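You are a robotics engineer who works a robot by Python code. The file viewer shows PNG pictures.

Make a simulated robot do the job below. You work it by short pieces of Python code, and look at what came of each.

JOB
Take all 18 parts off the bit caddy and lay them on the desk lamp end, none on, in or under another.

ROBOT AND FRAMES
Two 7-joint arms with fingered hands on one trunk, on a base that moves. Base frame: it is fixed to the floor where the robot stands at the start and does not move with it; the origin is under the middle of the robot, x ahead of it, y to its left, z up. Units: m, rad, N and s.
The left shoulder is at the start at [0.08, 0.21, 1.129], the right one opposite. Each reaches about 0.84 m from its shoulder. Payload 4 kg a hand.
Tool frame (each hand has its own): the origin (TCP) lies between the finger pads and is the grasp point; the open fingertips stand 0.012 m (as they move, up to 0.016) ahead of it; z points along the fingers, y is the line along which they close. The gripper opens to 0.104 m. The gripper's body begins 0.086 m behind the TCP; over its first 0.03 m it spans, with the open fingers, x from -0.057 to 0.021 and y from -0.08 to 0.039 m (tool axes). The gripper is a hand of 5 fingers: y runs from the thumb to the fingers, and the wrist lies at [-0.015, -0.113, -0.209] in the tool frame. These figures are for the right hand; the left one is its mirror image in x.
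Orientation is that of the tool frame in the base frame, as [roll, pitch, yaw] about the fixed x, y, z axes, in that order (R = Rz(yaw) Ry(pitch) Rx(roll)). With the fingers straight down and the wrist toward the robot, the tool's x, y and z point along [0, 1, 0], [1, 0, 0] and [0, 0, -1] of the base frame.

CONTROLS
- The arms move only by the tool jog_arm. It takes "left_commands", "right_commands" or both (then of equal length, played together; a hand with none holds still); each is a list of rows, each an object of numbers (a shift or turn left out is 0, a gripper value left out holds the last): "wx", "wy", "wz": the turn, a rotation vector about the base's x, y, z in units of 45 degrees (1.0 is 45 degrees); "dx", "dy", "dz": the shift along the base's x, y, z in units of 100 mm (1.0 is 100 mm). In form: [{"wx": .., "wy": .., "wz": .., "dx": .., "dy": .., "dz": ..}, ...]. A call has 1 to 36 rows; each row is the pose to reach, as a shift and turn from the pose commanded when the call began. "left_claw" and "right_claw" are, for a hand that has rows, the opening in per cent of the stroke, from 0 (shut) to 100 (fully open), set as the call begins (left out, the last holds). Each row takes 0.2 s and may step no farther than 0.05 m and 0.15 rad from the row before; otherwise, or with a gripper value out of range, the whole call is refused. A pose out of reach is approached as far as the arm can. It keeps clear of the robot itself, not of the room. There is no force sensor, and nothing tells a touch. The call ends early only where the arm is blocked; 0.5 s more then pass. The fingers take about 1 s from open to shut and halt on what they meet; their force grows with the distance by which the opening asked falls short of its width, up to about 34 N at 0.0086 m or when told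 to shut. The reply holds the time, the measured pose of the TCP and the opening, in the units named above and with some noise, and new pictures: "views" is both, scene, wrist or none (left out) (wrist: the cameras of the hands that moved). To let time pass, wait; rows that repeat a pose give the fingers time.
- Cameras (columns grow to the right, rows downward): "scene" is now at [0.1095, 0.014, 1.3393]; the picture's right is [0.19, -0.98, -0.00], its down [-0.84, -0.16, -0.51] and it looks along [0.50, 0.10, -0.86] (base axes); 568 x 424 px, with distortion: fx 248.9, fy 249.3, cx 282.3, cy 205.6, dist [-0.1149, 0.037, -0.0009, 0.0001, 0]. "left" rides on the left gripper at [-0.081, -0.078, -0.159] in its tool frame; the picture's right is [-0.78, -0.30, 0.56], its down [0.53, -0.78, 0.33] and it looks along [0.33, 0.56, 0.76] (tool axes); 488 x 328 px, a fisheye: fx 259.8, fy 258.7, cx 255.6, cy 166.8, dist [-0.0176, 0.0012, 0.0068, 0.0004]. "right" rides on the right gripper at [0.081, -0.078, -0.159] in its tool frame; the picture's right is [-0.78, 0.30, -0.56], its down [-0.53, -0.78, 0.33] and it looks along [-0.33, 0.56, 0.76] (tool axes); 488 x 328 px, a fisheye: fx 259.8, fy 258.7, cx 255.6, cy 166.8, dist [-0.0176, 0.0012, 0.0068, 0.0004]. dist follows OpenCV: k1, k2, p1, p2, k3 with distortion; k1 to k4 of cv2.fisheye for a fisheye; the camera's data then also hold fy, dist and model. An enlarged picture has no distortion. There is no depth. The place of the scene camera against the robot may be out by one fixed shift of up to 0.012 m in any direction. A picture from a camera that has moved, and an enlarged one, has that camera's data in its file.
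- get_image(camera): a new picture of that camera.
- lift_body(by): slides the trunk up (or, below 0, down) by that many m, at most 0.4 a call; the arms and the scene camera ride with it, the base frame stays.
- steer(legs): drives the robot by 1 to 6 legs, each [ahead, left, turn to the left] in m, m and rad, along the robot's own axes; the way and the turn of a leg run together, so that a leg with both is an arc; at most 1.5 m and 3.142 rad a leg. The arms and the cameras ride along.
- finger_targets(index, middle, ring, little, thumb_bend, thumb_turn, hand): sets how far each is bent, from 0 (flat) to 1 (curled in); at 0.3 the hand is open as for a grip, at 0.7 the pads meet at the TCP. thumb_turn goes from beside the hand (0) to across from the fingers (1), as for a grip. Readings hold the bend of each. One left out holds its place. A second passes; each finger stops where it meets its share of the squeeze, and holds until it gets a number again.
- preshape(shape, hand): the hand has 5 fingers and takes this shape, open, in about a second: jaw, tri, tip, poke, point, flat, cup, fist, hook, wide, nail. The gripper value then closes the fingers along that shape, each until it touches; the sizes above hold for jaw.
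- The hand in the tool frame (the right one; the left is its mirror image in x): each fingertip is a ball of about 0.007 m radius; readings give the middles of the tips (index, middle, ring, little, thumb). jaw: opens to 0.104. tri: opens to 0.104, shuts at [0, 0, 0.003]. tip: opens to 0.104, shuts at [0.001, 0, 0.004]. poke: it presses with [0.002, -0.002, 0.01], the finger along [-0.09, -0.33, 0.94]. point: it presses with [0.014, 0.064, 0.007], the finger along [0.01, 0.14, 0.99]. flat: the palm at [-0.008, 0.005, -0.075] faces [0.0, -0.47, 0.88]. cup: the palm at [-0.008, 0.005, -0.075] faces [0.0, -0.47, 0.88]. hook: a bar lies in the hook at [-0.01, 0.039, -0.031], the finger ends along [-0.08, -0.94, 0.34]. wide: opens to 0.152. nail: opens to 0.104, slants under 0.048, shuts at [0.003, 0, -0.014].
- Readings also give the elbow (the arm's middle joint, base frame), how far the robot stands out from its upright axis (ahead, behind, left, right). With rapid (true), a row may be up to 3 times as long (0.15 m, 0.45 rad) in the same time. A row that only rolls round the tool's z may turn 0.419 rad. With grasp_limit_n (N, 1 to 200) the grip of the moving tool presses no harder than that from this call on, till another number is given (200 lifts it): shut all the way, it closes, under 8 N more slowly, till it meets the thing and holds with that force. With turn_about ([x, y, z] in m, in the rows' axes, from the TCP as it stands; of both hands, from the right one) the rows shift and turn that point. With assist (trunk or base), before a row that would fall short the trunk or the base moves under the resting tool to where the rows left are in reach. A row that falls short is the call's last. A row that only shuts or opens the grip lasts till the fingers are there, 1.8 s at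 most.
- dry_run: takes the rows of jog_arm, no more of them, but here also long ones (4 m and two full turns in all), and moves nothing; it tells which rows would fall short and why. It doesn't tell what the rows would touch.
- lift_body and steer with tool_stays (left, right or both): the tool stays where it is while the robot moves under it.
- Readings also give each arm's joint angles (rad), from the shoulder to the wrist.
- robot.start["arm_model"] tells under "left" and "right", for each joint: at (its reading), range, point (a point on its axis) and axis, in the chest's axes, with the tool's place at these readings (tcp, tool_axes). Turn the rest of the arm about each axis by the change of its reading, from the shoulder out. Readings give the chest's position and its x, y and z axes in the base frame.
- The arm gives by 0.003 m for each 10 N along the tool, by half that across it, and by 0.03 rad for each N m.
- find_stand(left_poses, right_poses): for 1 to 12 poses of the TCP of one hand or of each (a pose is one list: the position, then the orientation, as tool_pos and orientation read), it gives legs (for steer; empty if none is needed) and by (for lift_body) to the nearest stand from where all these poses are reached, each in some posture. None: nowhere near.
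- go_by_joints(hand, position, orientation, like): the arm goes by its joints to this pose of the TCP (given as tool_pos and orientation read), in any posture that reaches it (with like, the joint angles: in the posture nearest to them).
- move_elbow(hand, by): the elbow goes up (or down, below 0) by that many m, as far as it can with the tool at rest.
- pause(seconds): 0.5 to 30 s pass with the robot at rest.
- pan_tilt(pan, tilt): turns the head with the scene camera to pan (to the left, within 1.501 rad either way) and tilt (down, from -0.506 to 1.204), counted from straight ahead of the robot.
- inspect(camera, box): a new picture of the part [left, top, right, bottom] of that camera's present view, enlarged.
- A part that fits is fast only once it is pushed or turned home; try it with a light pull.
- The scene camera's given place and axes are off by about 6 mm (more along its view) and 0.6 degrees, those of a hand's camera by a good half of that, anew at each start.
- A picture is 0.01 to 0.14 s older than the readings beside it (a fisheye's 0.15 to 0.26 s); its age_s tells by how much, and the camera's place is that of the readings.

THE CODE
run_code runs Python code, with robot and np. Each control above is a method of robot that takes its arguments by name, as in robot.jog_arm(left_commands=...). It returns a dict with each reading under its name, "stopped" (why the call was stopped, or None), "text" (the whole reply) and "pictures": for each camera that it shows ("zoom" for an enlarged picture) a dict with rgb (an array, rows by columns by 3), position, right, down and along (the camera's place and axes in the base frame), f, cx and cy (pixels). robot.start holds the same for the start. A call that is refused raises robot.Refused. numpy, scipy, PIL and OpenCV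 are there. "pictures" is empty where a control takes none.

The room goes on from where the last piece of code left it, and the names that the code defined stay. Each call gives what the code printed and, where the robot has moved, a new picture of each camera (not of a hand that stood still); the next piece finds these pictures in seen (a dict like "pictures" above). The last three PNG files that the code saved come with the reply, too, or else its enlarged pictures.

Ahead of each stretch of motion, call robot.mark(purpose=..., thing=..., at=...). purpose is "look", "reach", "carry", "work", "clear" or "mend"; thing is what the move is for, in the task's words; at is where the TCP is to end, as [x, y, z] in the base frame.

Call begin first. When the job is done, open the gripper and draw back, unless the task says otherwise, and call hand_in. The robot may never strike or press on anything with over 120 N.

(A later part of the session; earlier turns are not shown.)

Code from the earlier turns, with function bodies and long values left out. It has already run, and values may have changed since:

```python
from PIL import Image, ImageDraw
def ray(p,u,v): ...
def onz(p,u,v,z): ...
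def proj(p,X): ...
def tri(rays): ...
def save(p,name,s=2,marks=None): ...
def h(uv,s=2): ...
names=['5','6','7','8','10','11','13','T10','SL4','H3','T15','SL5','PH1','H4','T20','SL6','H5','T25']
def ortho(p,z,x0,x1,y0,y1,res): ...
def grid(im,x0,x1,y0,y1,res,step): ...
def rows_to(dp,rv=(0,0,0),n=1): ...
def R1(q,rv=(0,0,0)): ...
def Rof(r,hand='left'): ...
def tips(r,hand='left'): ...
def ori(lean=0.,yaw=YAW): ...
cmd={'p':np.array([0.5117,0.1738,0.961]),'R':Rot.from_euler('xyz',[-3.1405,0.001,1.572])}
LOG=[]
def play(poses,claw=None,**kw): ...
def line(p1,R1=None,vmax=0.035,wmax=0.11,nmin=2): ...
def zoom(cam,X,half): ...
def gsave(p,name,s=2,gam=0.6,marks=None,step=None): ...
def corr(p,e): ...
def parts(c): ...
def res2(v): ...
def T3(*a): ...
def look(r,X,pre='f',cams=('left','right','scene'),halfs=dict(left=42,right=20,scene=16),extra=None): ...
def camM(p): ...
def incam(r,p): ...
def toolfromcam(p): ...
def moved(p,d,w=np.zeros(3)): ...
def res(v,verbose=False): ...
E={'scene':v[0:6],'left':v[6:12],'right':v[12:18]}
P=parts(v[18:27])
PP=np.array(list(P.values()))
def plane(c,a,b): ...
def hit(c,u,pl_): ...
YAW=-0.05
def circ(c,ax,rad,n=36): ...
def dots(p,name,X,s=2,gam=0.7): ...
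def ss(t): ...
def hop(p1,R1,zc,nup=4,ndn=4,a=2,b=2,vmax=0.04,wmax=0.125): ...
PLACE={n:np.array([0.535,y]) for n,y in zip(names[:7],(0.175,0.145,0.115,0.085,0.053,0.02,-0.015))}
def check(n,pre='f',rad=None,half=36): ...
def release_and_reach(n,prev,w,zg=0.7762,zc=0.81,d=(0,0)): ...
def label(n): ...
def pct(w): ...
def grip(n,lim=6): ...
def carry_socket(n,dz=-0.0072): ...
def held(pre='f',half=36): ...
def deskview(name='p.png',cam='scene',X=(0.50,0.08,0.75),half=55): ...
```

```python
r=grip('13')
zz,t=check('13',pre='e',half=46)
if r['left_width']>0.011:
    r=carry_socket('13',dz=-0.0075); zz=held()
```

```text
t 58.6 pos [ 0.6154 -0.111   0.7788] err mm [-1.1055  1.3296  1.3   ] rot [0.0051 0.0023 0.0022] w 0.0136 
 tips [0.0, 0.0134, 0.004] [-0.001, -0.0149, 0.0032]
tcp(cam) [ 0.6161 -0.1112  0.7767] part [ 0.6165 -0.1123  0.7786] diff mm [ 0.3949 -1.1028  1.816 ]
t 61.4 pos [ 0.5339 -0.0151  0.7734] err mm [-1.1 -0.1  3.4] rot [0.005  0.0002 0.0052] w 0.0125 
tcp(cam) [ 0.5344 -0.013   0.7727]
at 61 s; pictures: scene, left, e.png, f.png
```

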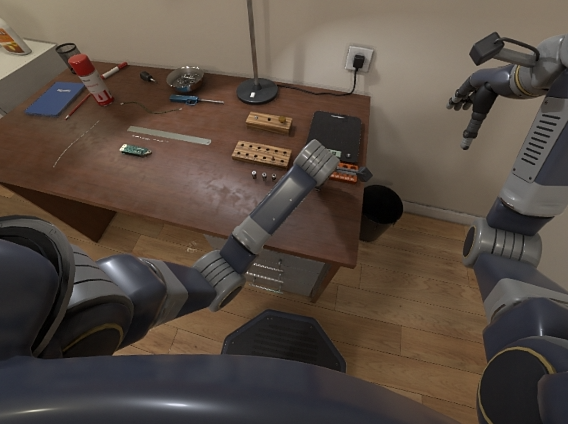

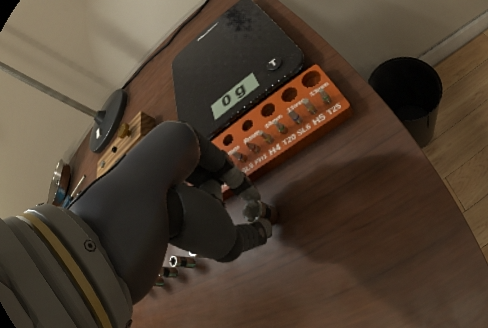

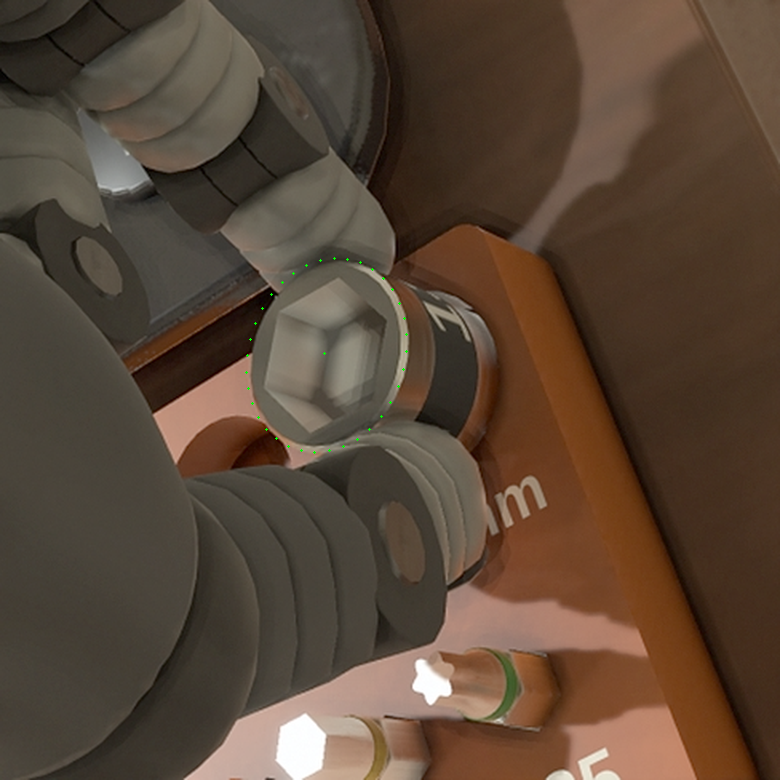

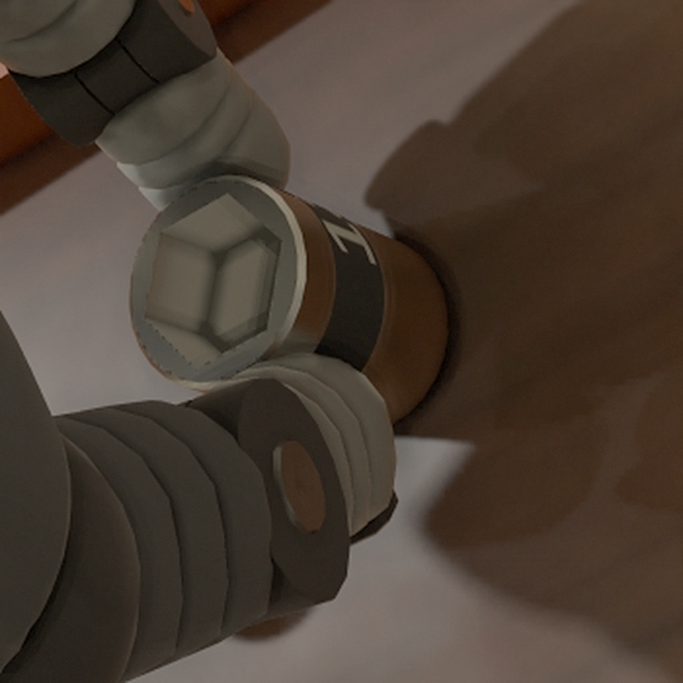

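```python
for i,n in enumerate(names[7:]): PLACE[n]=np.array([0.435 if i%2==0 else 0.475,0.21-0.0225*i])
LEAN=0.78
def dry(poses):
    rows=[]
    for p,R in poses:
        d=(np.array(p)-cmd['p'])*10; w=(R*cmd['R'].inv()).as_rotvec()/(np.pi/4)
        rows.append(dict(dx=float(d[0]),dy=float(d[1]),dz=float(d[2]),wx=float(w[0]),wy=float(w[1]),wz=float(w[2])))
    print(robot.dry_run(left_commands=rows)['text'])
for n in ('T10','H5','T25'):
    dry([(P[n]+[0,0,0.03],ori(yaw=YAW)),(np.r_[PLACE[n],0.80],ori(LEAN,YAW)),(np.r_[PLACE[n],0.763],ori(LEAN,YAW))])
GOFF=np.array([0.0,-0.0002])
r=release_and_reach('T10',label('13'),0.0238,zg=0.7732,zc=0.808)
zz,t=check('T10',half=36)
```

```text
every row is in reach
left fingertips at the last pose, as now bent (base frame): [[0.447, 0.213, 0.761], [0.43, 0.176, 0.811], [0.428, 0.183, 0.828], [0.427, 0.188, 0.84], [0.419, 0.214, 0.762]]
every row is in reach
left fingertips at the last pose, as now bent (base frame): [[0.487, 0.011, 0.761], [0.47, -0.027, 0.811], [0.468, -0.019, 0.828], [0.467, -0.014, 0.84], [0.459, 0.011, 0.762]]
every row is in reach
left fingertips at the last pose, as now bent (base frame): [[0.447, -0.012, 0.761], [0.43, -0.049, 0.811], [0.428, -0.042, 0.828], [0.427, -0.037, 0.84], [0.419, -0.011, 0.762]]
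t 62.7 pos [ 0.5347 -0.0149  0.7704] err mm [-0.3  0.1  0.4] rot [0.0032 0.0034 0.0002] w 0.0239 
t 65.0 pos [0.5928 0.0405 0.7773] err mm [0.3829 1.3325 4.1   ] rot [ 0.0029 -0.0027  0.0012] w 0.0239 
tcp(cam) [0.592  0.0393 0.7764] part [0.5924 0.0394 0.7783] diff mm [0.3756 0.111  1.9793]
at 65 s; pictures: scene, left, f.png
```

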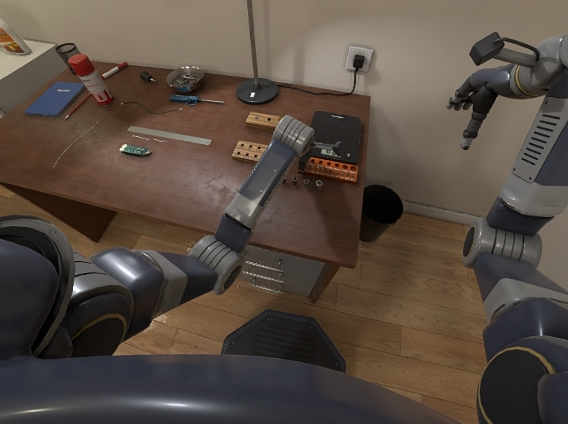

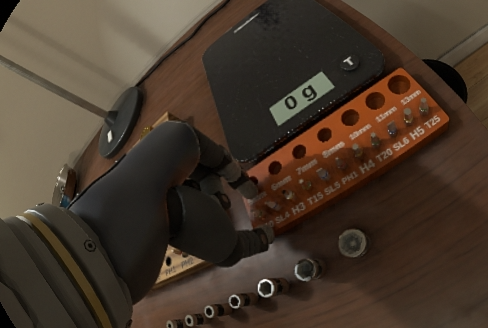

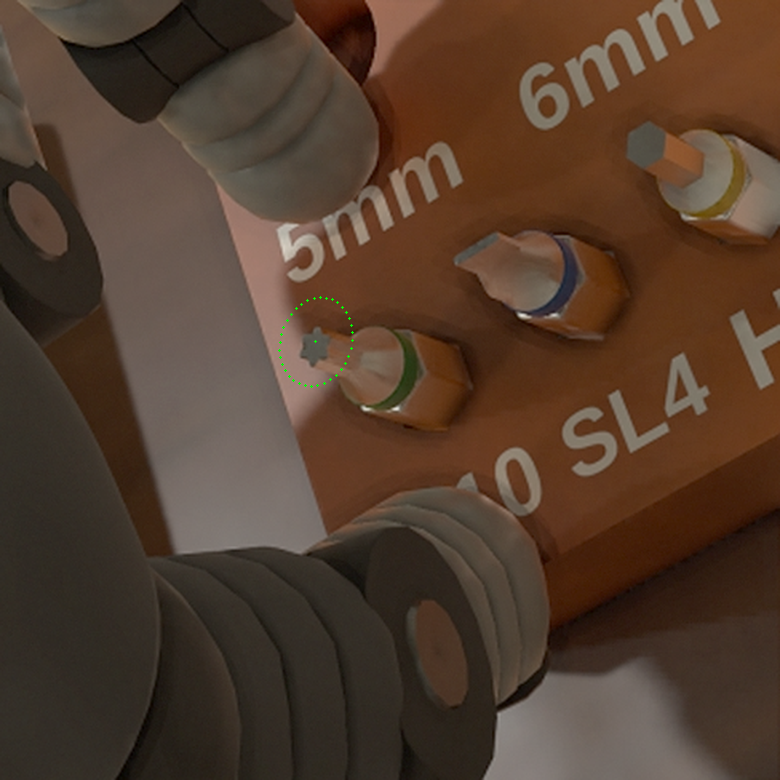

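```python
r=grip('T10',lim=6)
zz,t=check('T10',half=30)
z2=zoom('right',P['T10'],16); gsave(z2,'j2.png',1.4,0.8)
```

```text
t 66.3 pos [0.5926 0.0392 0.7764] err mm [0.1829 0.0325 3.2   ] rot [ 0.0028 -0.0037  0.0012] w 0.0 
 tips [-0.0017, 0.0033, 0.0044] [0.0004, -0.0117, 0.0028]
tcp(cam) [0.5926 0.0405 0.777 ] part [0.5924 0.0394 0.7783] diff mm [-0.174  -1.1624  1.3239]
at 66 s; pictures: scene, left, f.png, j2.png
```

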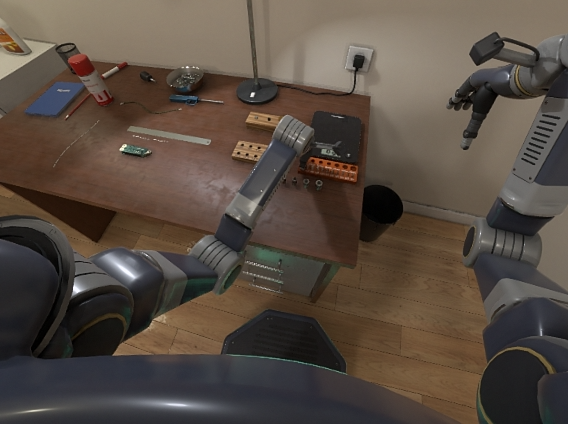

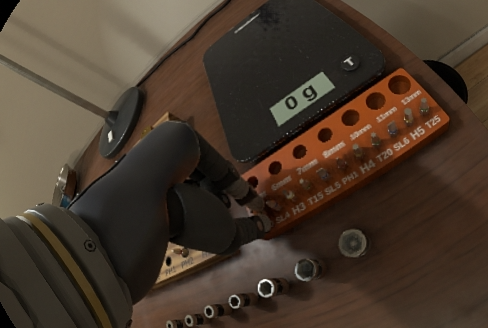

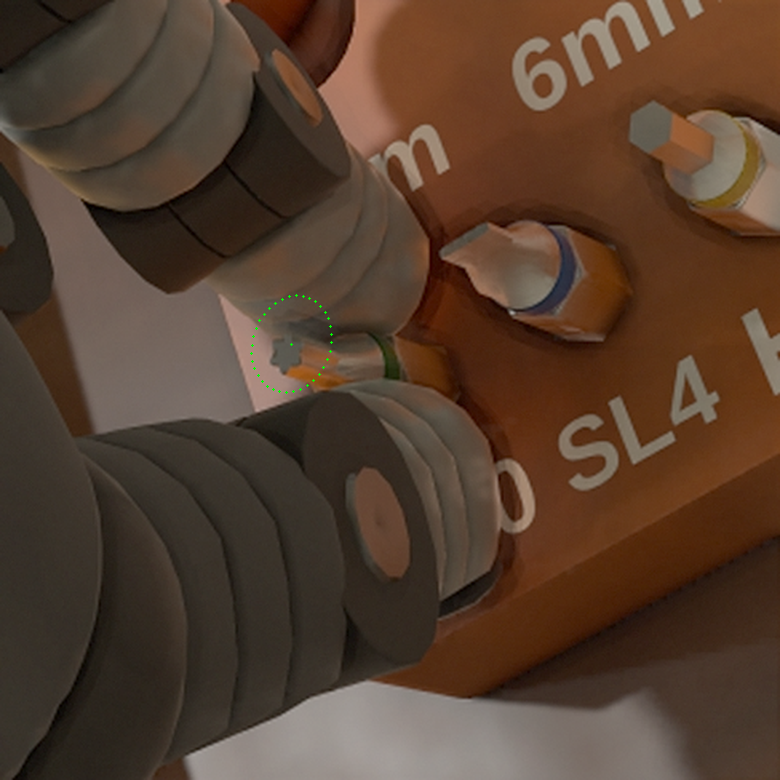

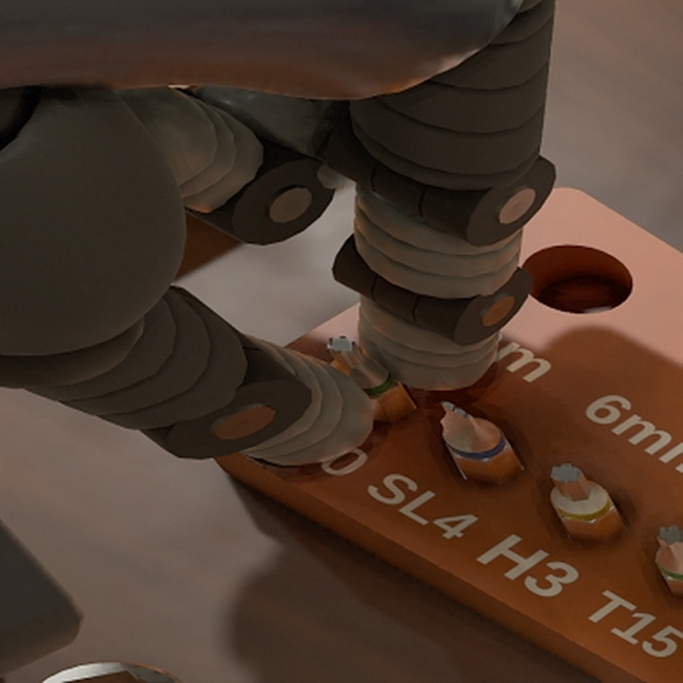

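```python
G=cmd['p'].copy()
robot.mark(purpose='carry',thing=label('T10'),at=[0.435,0.21,0.764])
r=play([(G+[0,0,d],cmd['R']) for d in (0.004,0.010,0.018,0.026,0.030)]); print(r['left_fingertips'])
zz=held(half=28)
z2=zoom('right',cmd['p']-[0,0,0.012],18); gsave(z2,'j2.png',1.4,0.8)
z3=zoom('scene',cmd['p']-[0,0,0.015],16); gsave(z3,'j3.png',1.4,0.8)
```

```text
t 67.8 pos [0.5919 0.0388 0.8037] err mm [-0.5171 -0.3675  0.5   ] rot [ 0.003  -0.0007  0.0012] w 0.0 
[[-0.0022, -0.0014, 0.0018], [0.0096, -0.0031, -0.0534], [0.0251, -0.0056, -0.0619], [0.0372, -0.0064, -0.0681], [0.0003, -0.0083, 0.0027]]
tcp(cam) [0.5916 0.0393 0.8044]
at 73 s; pictures: scene, left, f.png, j2.png, j3.png
```

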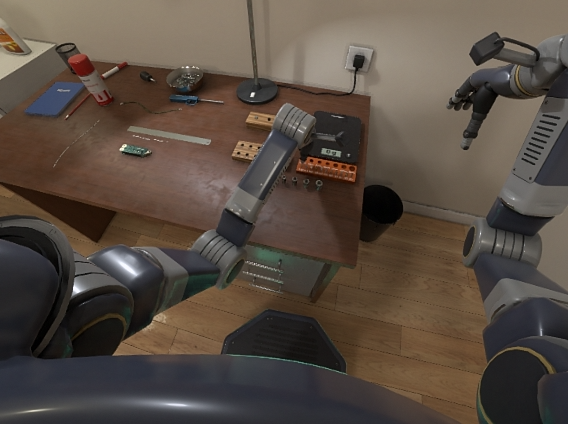

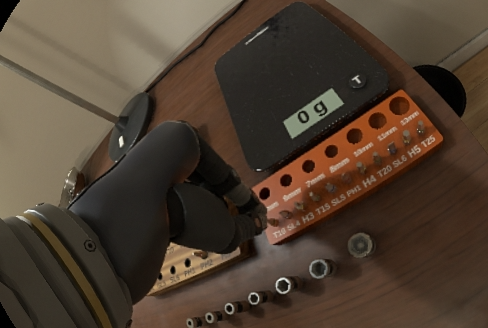

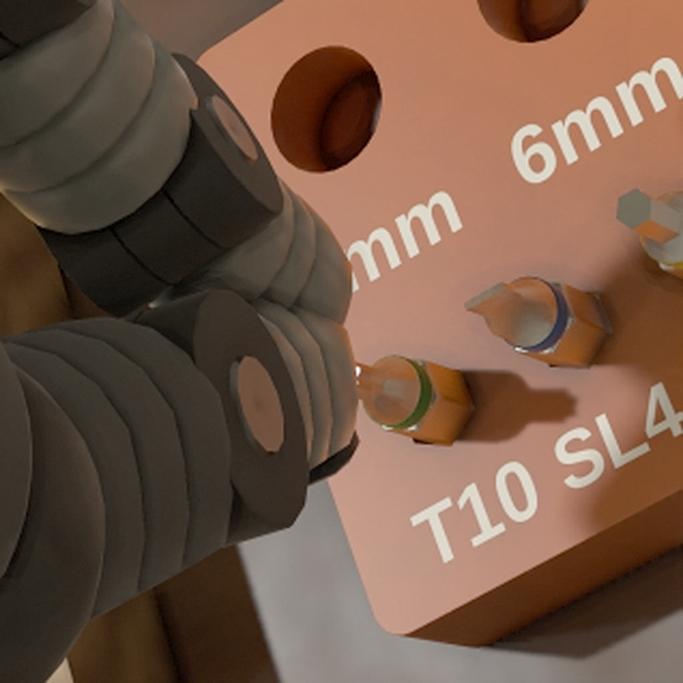

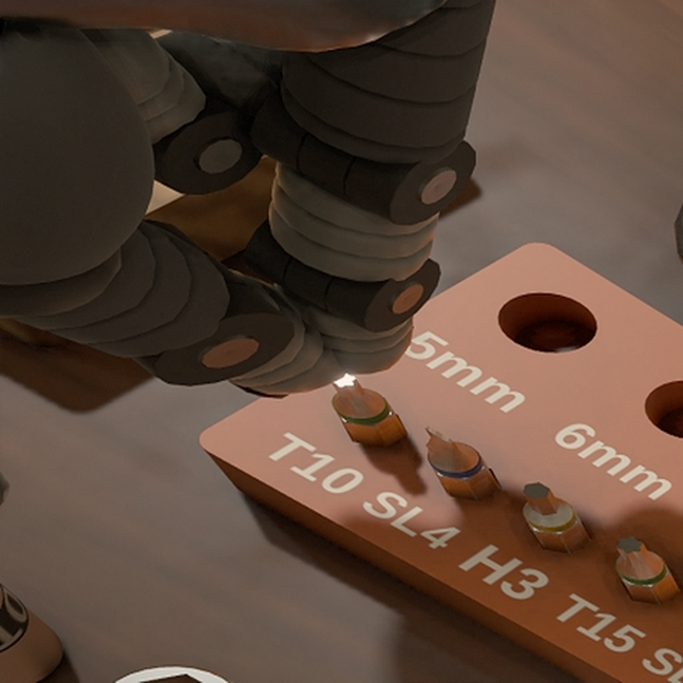

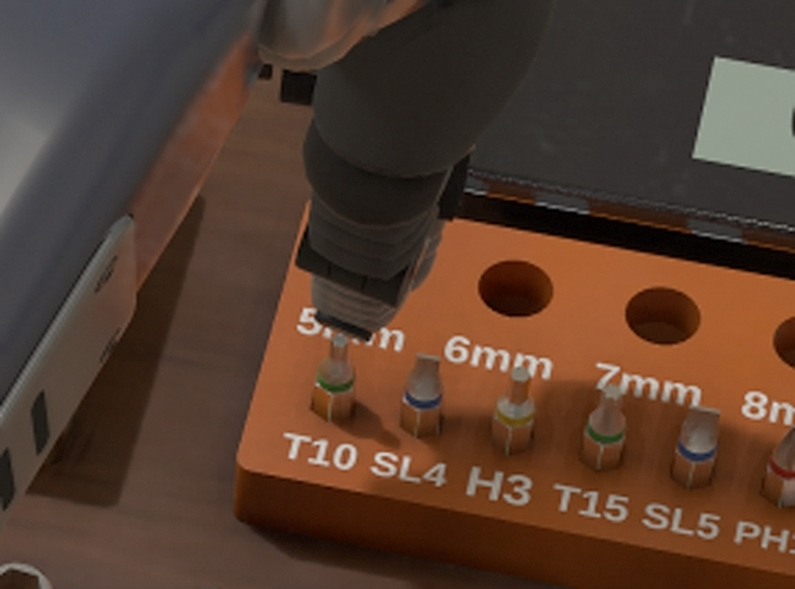

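```python
r=LOG[-1]
zA=zoom('scene',[0.60,-0.03,0.77],36); cA=corr(zA,E['scene']); gsave(cA,'k1.png',2,0.8,proj(cA,PP))
zB=zoom('left',P['SL5'],75); cB=corr(zB,E['left']); gsave(cB,'k2.png',2,0.8,proj(cB,PP))
tq,Rq=toolfromcam(zB); Tq=tq+Rq.apply(np.array(r['left_fingertips']))
zC=zoom('scene',cmd['p']-[0,0,0.015],12); cC=corr(zC,E['scene']); gsave(cC,'k3.png',2,0.8,proj(cC,np.r_[PP,Tq[[0,4]]]))
print(tq,Tq[[0,4]])
```

```text
[0.5916 0.0394 0.8043] [[0.59   0.0372 0.8025]
 [0.5833 0.0401 0.8016]]
at 79 s; pictures: k1.png, k2.png, k3.png
```

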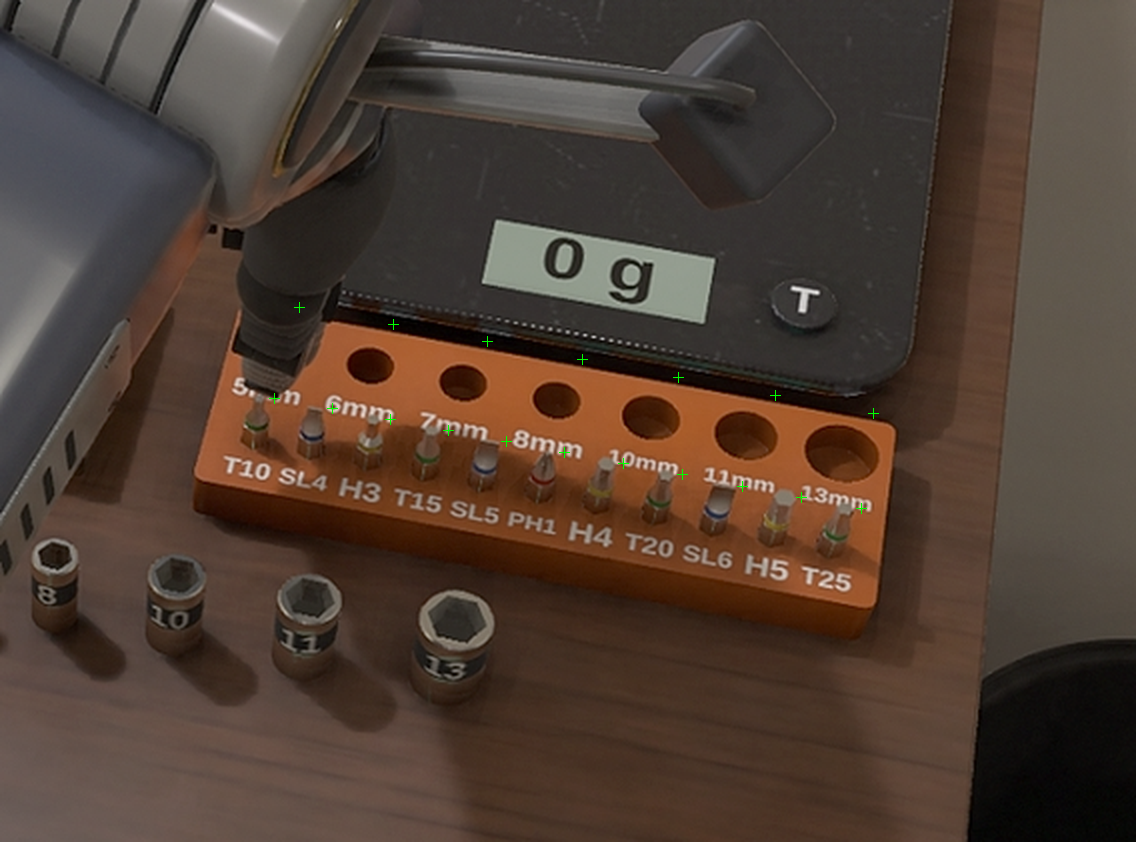

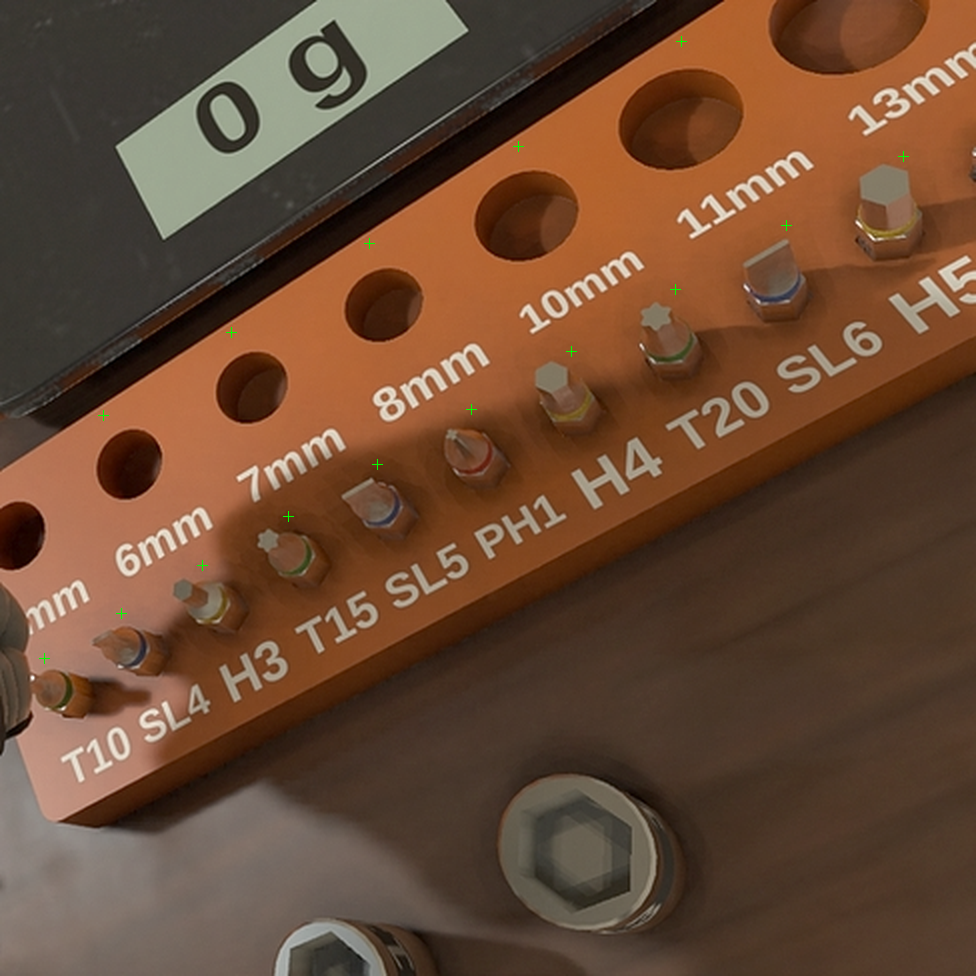

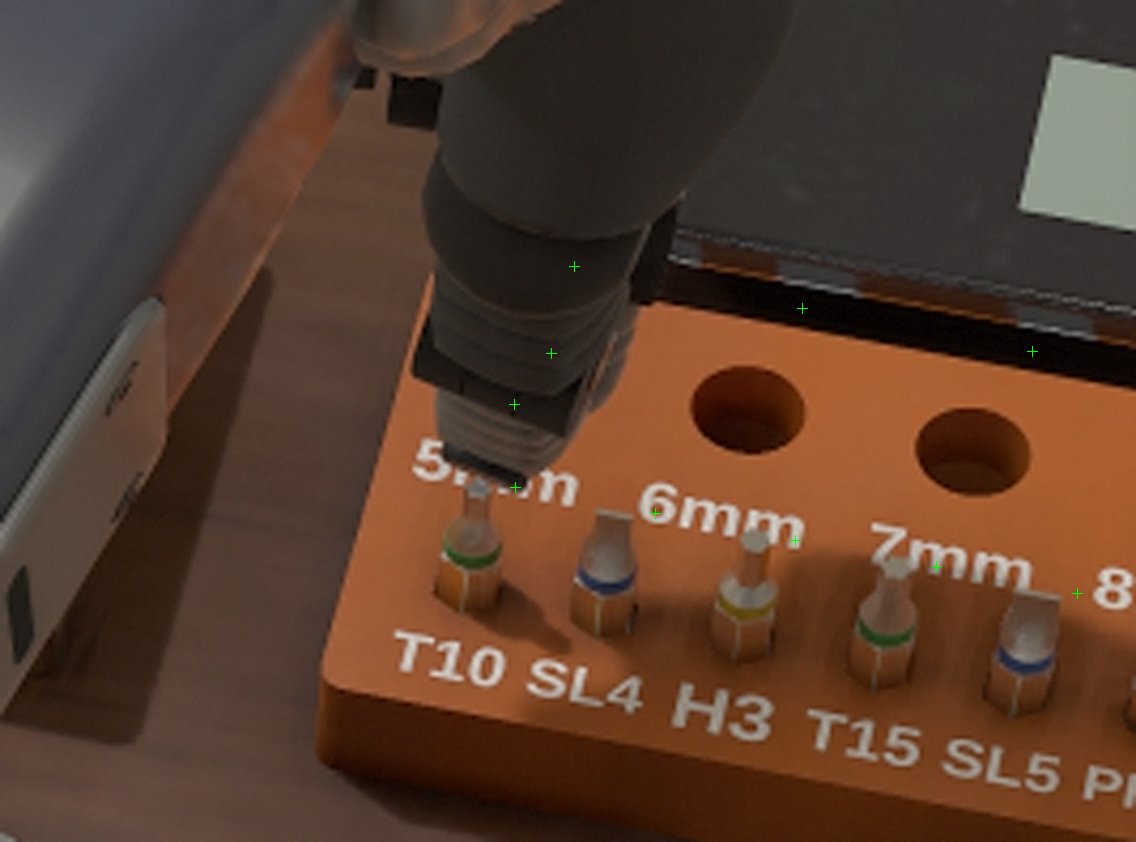

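```python
HA={'6':(370,365),'7':(463,382),'8':(556,399),'10':(650,417),'11':(745,435)}; HB={'6':(129,464),'7':(252,387),'8':(384,304),'10':(527,215),'11':(681,119)}
for n in HA: print('hole',n,T3((cA,HA[n]),(cB,HB[n])))
BA_={'SL4':(314,408),'H3':(373,419),'T15':(431,430),'SL5':(489,441),'PH1':(547,452),'H4':(606,463),'T20':(665,475),'SL6':(724,486),'H5':(784,497)}
BB_={'SL4':(104,639),'H3':(184,590),'T15':(268,540),'SL5':(358,489),'PH1':(453,435),'H4':(552,376),'T20':(656,316),'SL6':(767,252),'H5':(885,185)}
for n in BA_: print('tip',n,T3((cA,BA_[n]),(cB,BB_[n])),P[n])
print('s13 top',T3((cA,(456,619)),(cB,(575,851))))
print('lcd',T3((cA,(482,281)),(cB,(164,239))))
zD=zoom('left',tq+Rq.apply([0,-0.003,0]),30); cD=corr(zD,E['left']); gsave(cD,'l1.png',2,0.6,proj(cD,Tq[[0,4]]))
zE=zoom('right',tq+Rq.apply([0,-0.003,0]),14); cE=corr(zE,E['right']); gsave(cE,'l2.png',2,0.6,proj(cE,Tq[[0,4]]))
zF=zoom('scene',P['H3']+[0,0.004,-0.008],10); cF=corr(zF,E['scene']); gsave(cF,'l3.png',2,0.8)
print(zF['f'],zE['f'],zD['f'])
```

```text
hole 6 (array([0.6211, 0.0168, 0.7639]), [0.0, 0.0])
hole 7 (array([ 0.6198, -0.0083,  0.7639]), [0.0001, 0.0001])
hole 8 (array([ 0.6186, -0.0332,  0.7639]), [0.0002, 0.0002])
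hole 10 (array([ 0.617 , -0.0581,  0.7642]), [0.0003, 0.0003])
hole 11 (array([ 0.6152, -0.0829,  0.7647]), [0.0002, 0.0002])
tip SL4 (array([0.5895, 0.0287, 0.7797]), [0.0005, 0.0005]) [0.5916 0.0244 0.7783]
tip H3 (array([0.5888, 0.0135, 0.7798]), [0.0003, 0.0003]) [0.5909 0.0094 0.7783]
tip T15 (array([ 0.5882, -0.0014,  0.7797]), [0.0002, 0.0002]) [ 0.5901 -0.0056  0.7783]
tip SL5 (array([ 0.5872, -0.0164,  0.7799]), [0.0003, 0.0003]) [ 0.5893 -0.0206  0.7783]
tip PH1 (array([ 0.5862, -0.0313,  0.7802]), [0.0004, 0.0004]) [ 0.5886 -0.0356  0.7783]
tip H4 (array([ 0.5855, -0.0463,  0.7802]), [0.0004, 0.0004]) [ 0.5878 -0.0506  0.7783]
tip T20 (array([ 0.5848, -0.0612,  0.78  ]), [0.0003, 0.0003]) [ 0.587  -0.0656  0.7783]
tip SL6 (array([ 0.5837, -0.0761,  0.7805]), [0.0003, 0.0003]) [ 0.5863 -0.0806  0.7783]
tip H5 (array([ 0.5824, -0.0909,  0.7812]), [0.0002, 0.0002]) [ 0.5855 -0.0956  0.7783]
s13 top (array([ 0.5335, -0.0147,  0.7752]), [0.0005, 0.0005])
lcd (array([ 0.6517, -0.0092,  0.7689]), [0.0, 0.0])
3459.1 1602.7 1820.4
at 85 s; pictures: l1.png, l2.png, l3.png
```

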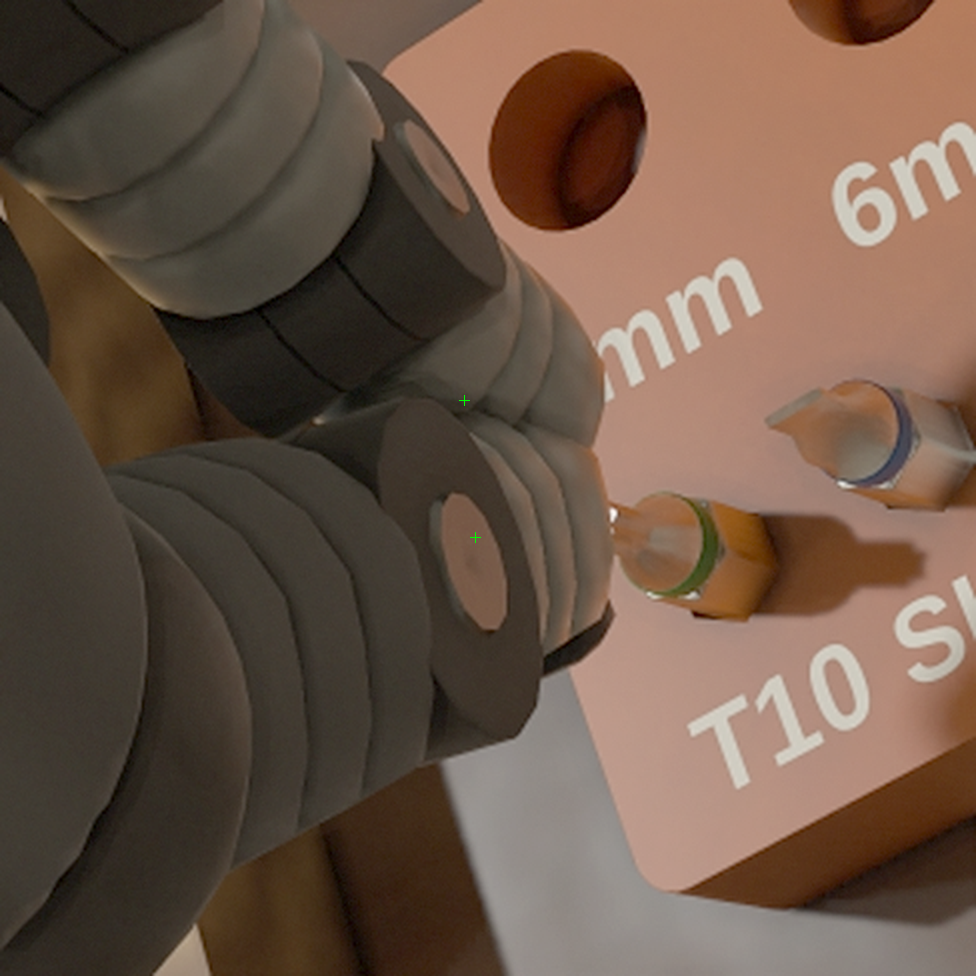

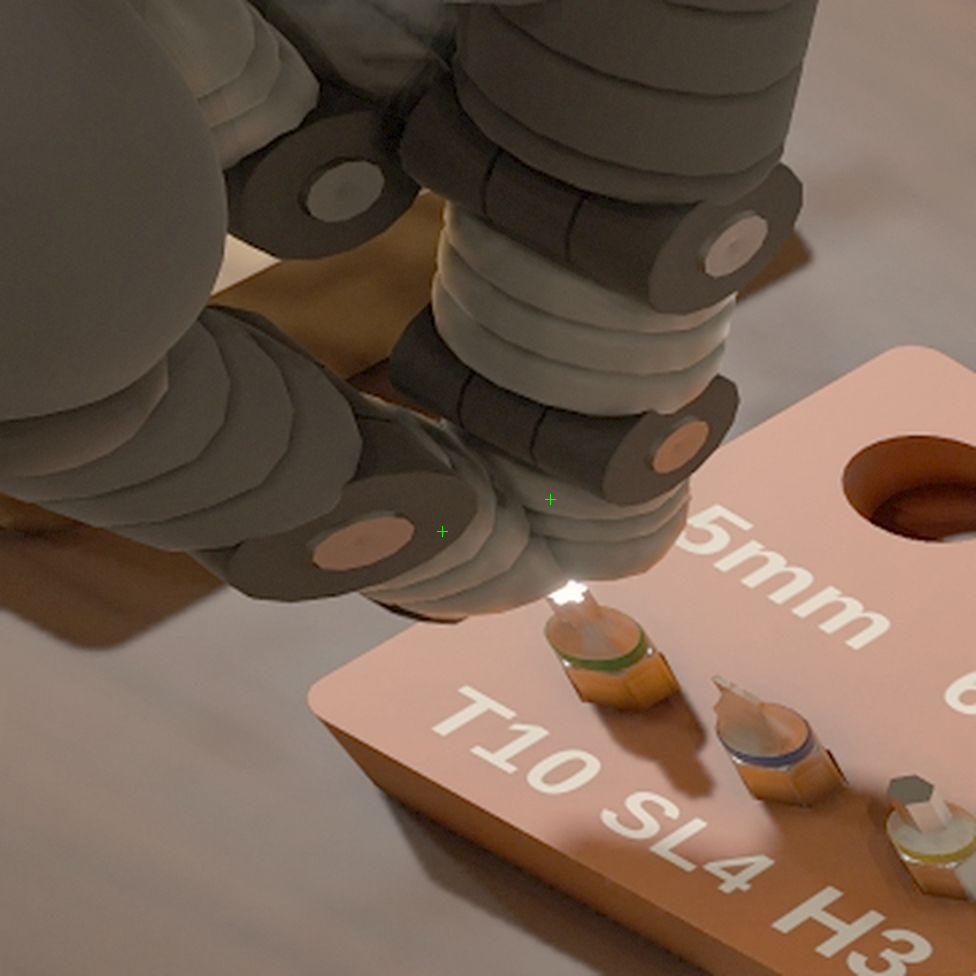

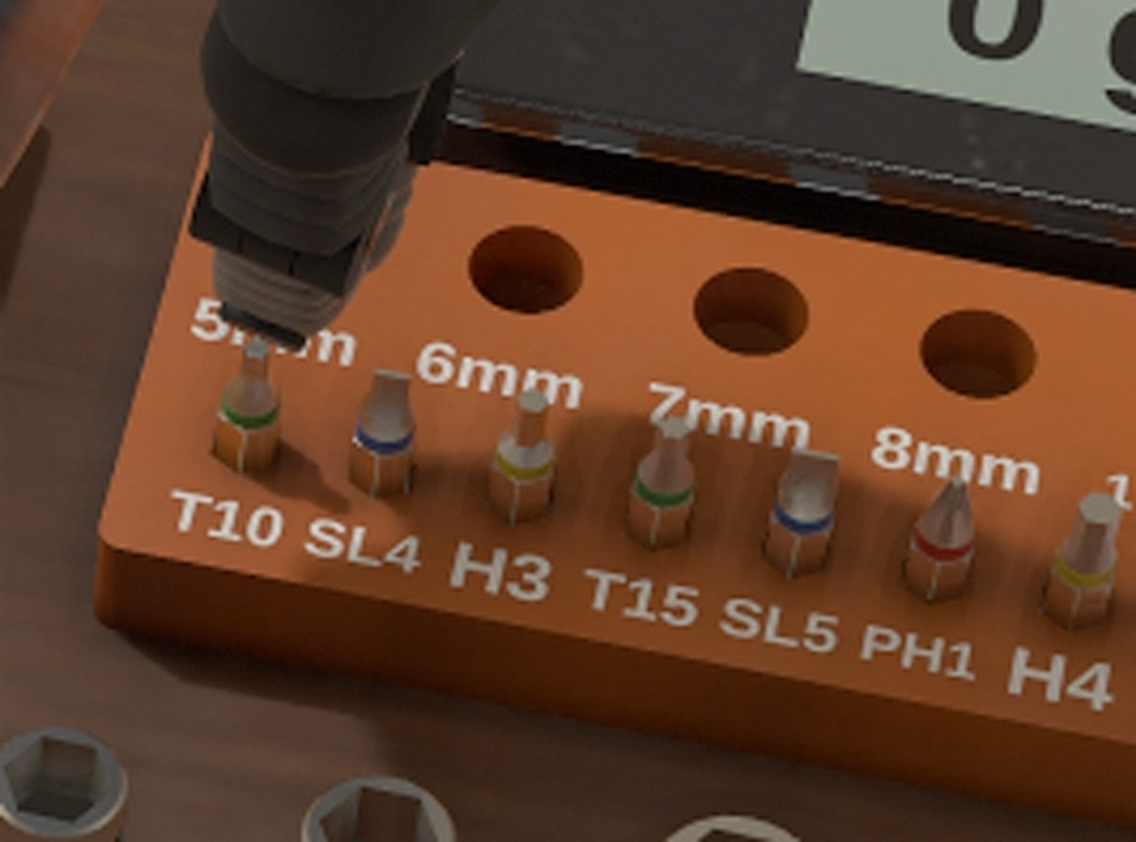

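```python
def refit(pts):
    idx=np.array([names[7:].index(n) for n in pts]); X=np.array(list(pts.values()))
    A=np.c_[np.ones(len(idx)),idx]; c=np.linalg.lstsq(A,X[:,:2],rcond=None)[0]
    for i,n in enumerate(names[7:]): P[n]=np.r_[c[0]+i*c[1],0.780]
    print('pitch',np.linalg.norm(c[1]),'yaw',np.arctan2(c[1][0],-c[1][1]),P['T10'],P['T25'])
refit({n:onz(cB,*h(BB_[n]),0.780) for n in BB_})
YAW=-0.055
GOFF=np.array([0.0006,0.0003]); ZB=0.7765
tg=np.r_[P['T10'][:2]+GOFF,ZB]
robot.mark(purpose='mend',thing=label('T10'),at=[float(x) for x in tg])
p0=cmd['p'].copy()
r=play([(np.r_[p0[:2]+(tg-p0)[:2]*a,p0[2]+(tg-p0)[2]*b],ori(yaw=YAW)) for a,b in ((0.5,0.05),(1,0.3),(1,0.65),(1,0.92),(1,1),(1,1))],claw=pct(0.015),grasp_limit_n=4)
print(r['left_fingertips'])
zz,t=check('T10',half=30)
z3=corr(zoom('scene',P['T10'],12),E['scene']); gsave(z3,'j3.png',1.4,0.8)
```

```text
pitch 0.014974877580795284 yaw -0.05076641273956766 [0.59   0.0432 0.78  ] [ 0.5824 -0.1064  0.78  ]
t 87.0 pos [0.5896 0.0444 0.7789] err mm [-0.9877  0.9377  2.4   ] rot [ 0.0041  0.0024 -0.0028] w 0.0166 
[[-0.0002, 0.0142, 0.0042], [0.009, -0.0035, -0.0473], [0.0251, -0.0072, -0.0551], [0.0362, -0.0084, -0.0626], [0.0003, -0.0147, 0.002]]
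tcp(cam) [0.5898 0.0456 0.7777] part [0.59   0.0432 0.78  ] diff mm [ 0.1682 -2.4795  2.3106]
at 87 s; pictures: scene, left, f.png, j3.png
```

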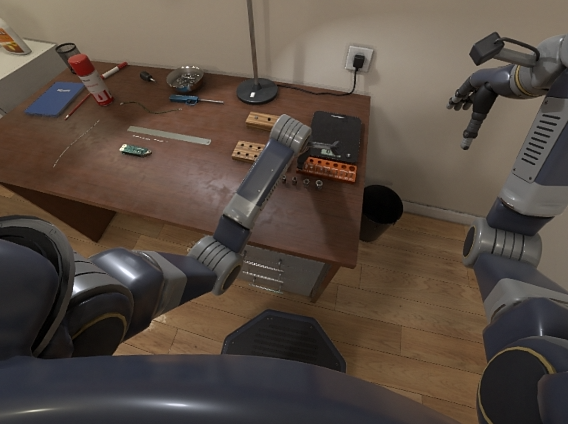

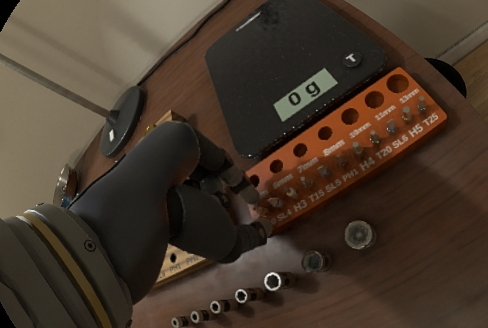

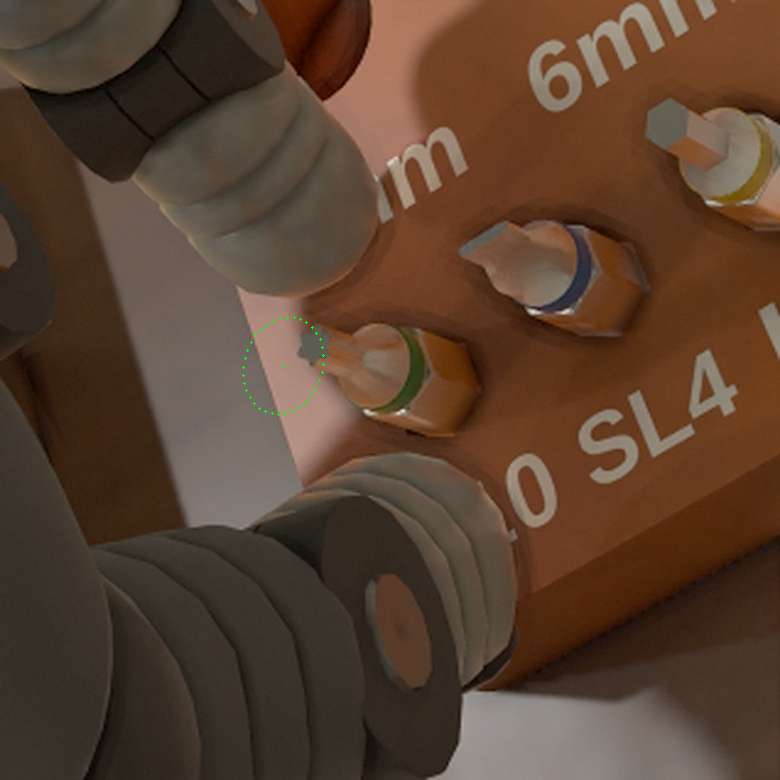

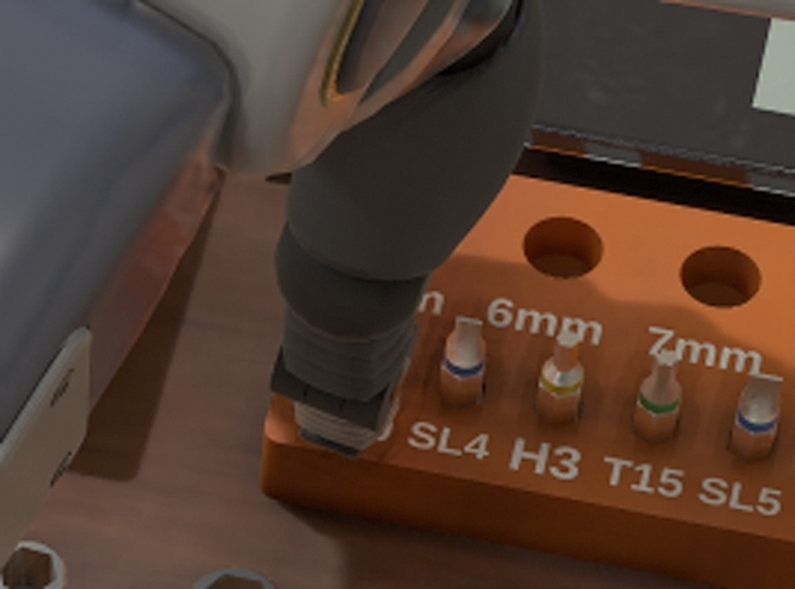

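```python
def offs(z,t,uv,s=1.6):
    X=onz(z,*h(uv,s),0.780); d=X[:2]-t[:2]; print('bit - tcp mm',d*1000); return d
d=offs(zz,t,(314,347))
tg=cmd['p']+np.r_[d+[0,0.0005],-0.0007]
r=play([(tg,cmd['R'])])
r=play([(tg,cmd['R'])],claw=pct(0.002),grasp_limit_n=4); print(r['left_fingertips'],r['left_bend'])
zz,t=check('T10',half=30)
z2=zoom('right',P['T10'],14); gsave(z2,'j2.png',1.6,0.7)
```

```text
bit - tcp mm [-0.1732 -2.6747]
t 87.5 pos [0.589  0.0427 0.7785] err mm [-1.4145  1.4124  2.7   ] rot [ 0.0041  0.0024 -0.0028] w 0.0166 
t 89.0 pos [0.5893 0.0426 0.779 ] err mm [-1.1145  1.3124  3.2   ] rot [ 0.0021  0.0025 -0.0028] w 0.0036 
[[-0.0008, 0.0072, 0.0037], [0.0096, -0.0032, -0.0513], [0.0243, -0.0057, -0.0613], [0.036, -0.0071, -0.0661], [-0.0006, -0.0097, 0.002]] [0.69, 0.96, 0.98, 0.99, 0.67, 1.0]
tcp(cam) [0.5899 0.0429 0.7782] part [0.59   0.0432 0.78  ] diff mm [0.1141 0.2467 1.8398]
at 89 s; pictures: scene, left, f.png, j2.png
```

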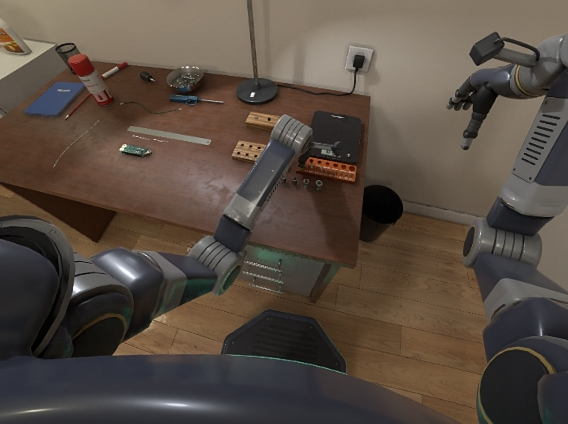

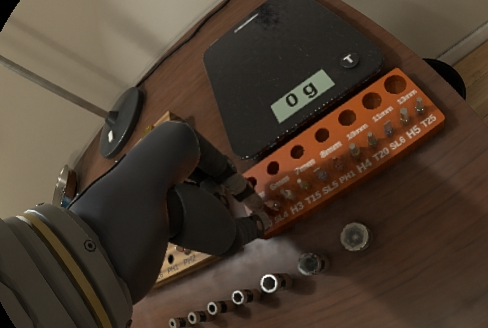

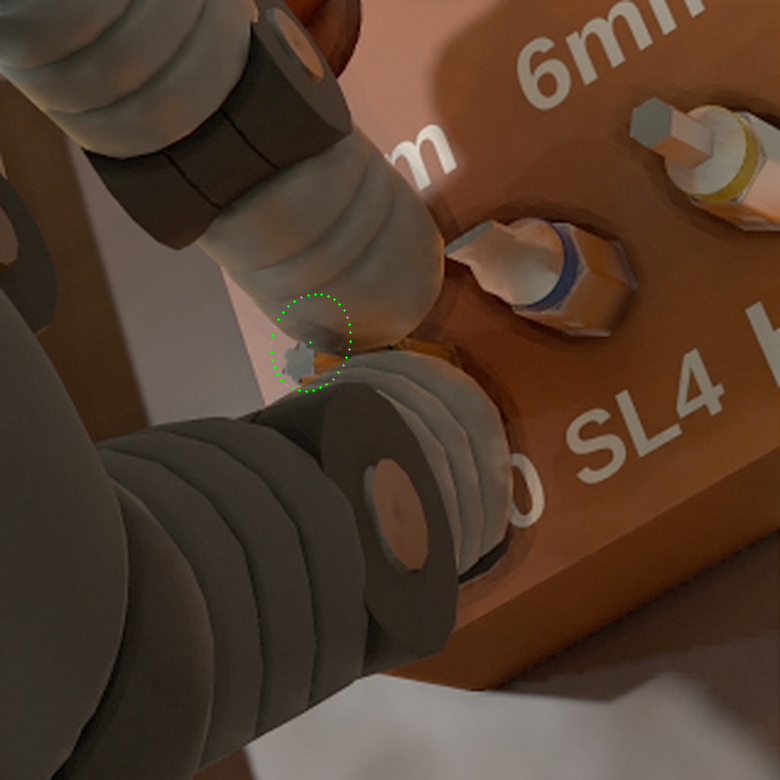

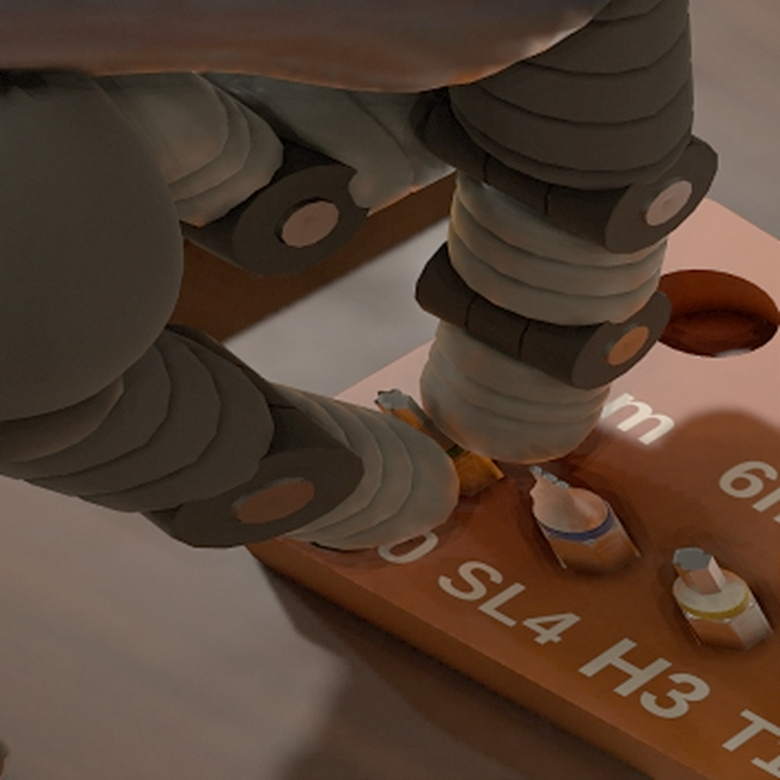

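```python
G=cmd['p'].copy()
robot.mark(purpose='carry',thing=label('T10'),at=[0.435,0.21,0.766])
ref=zoom('scene',[0.595,0.01,0.77],18)
r=play([(G+[0,0,d],cmd['R']) for d in (0.003,0.007,0.008)]); print(r['left_fingertips'])
zz=held(half=28)
z2=zoom('right',P['T10'],14); gsave(z2,'j2.png',1.6,0.7)
z3=zoom('scene',[0.595,0.01,0.77],18)
Image.fromarray(np.vstack([ref['rgb'],z3['rgb']]).astype(np.uint8)).resize((852,1263)).save('j3.png')
```

```text
t 90.1 pos [0.5891 0.0404 0.786 ] err mm [-1.3145 -0.8876  2.2   ] rot [ 0.0021  0.0025 -0.0028] w 0.0 
[[-0.0026, 0.003, 0.0029], [0.0088, -0.003, -0.0526], [0.0243, -0.0057, -0.0613], [0.036, -0.0071, -0.0661], [-0.0013, -0.0069, 0.0024]]
tcp(cam) [0.5898 0.0418 0.7848]
at 90 s; pictures: scene, left, f.png, j2.png, j3.png
```

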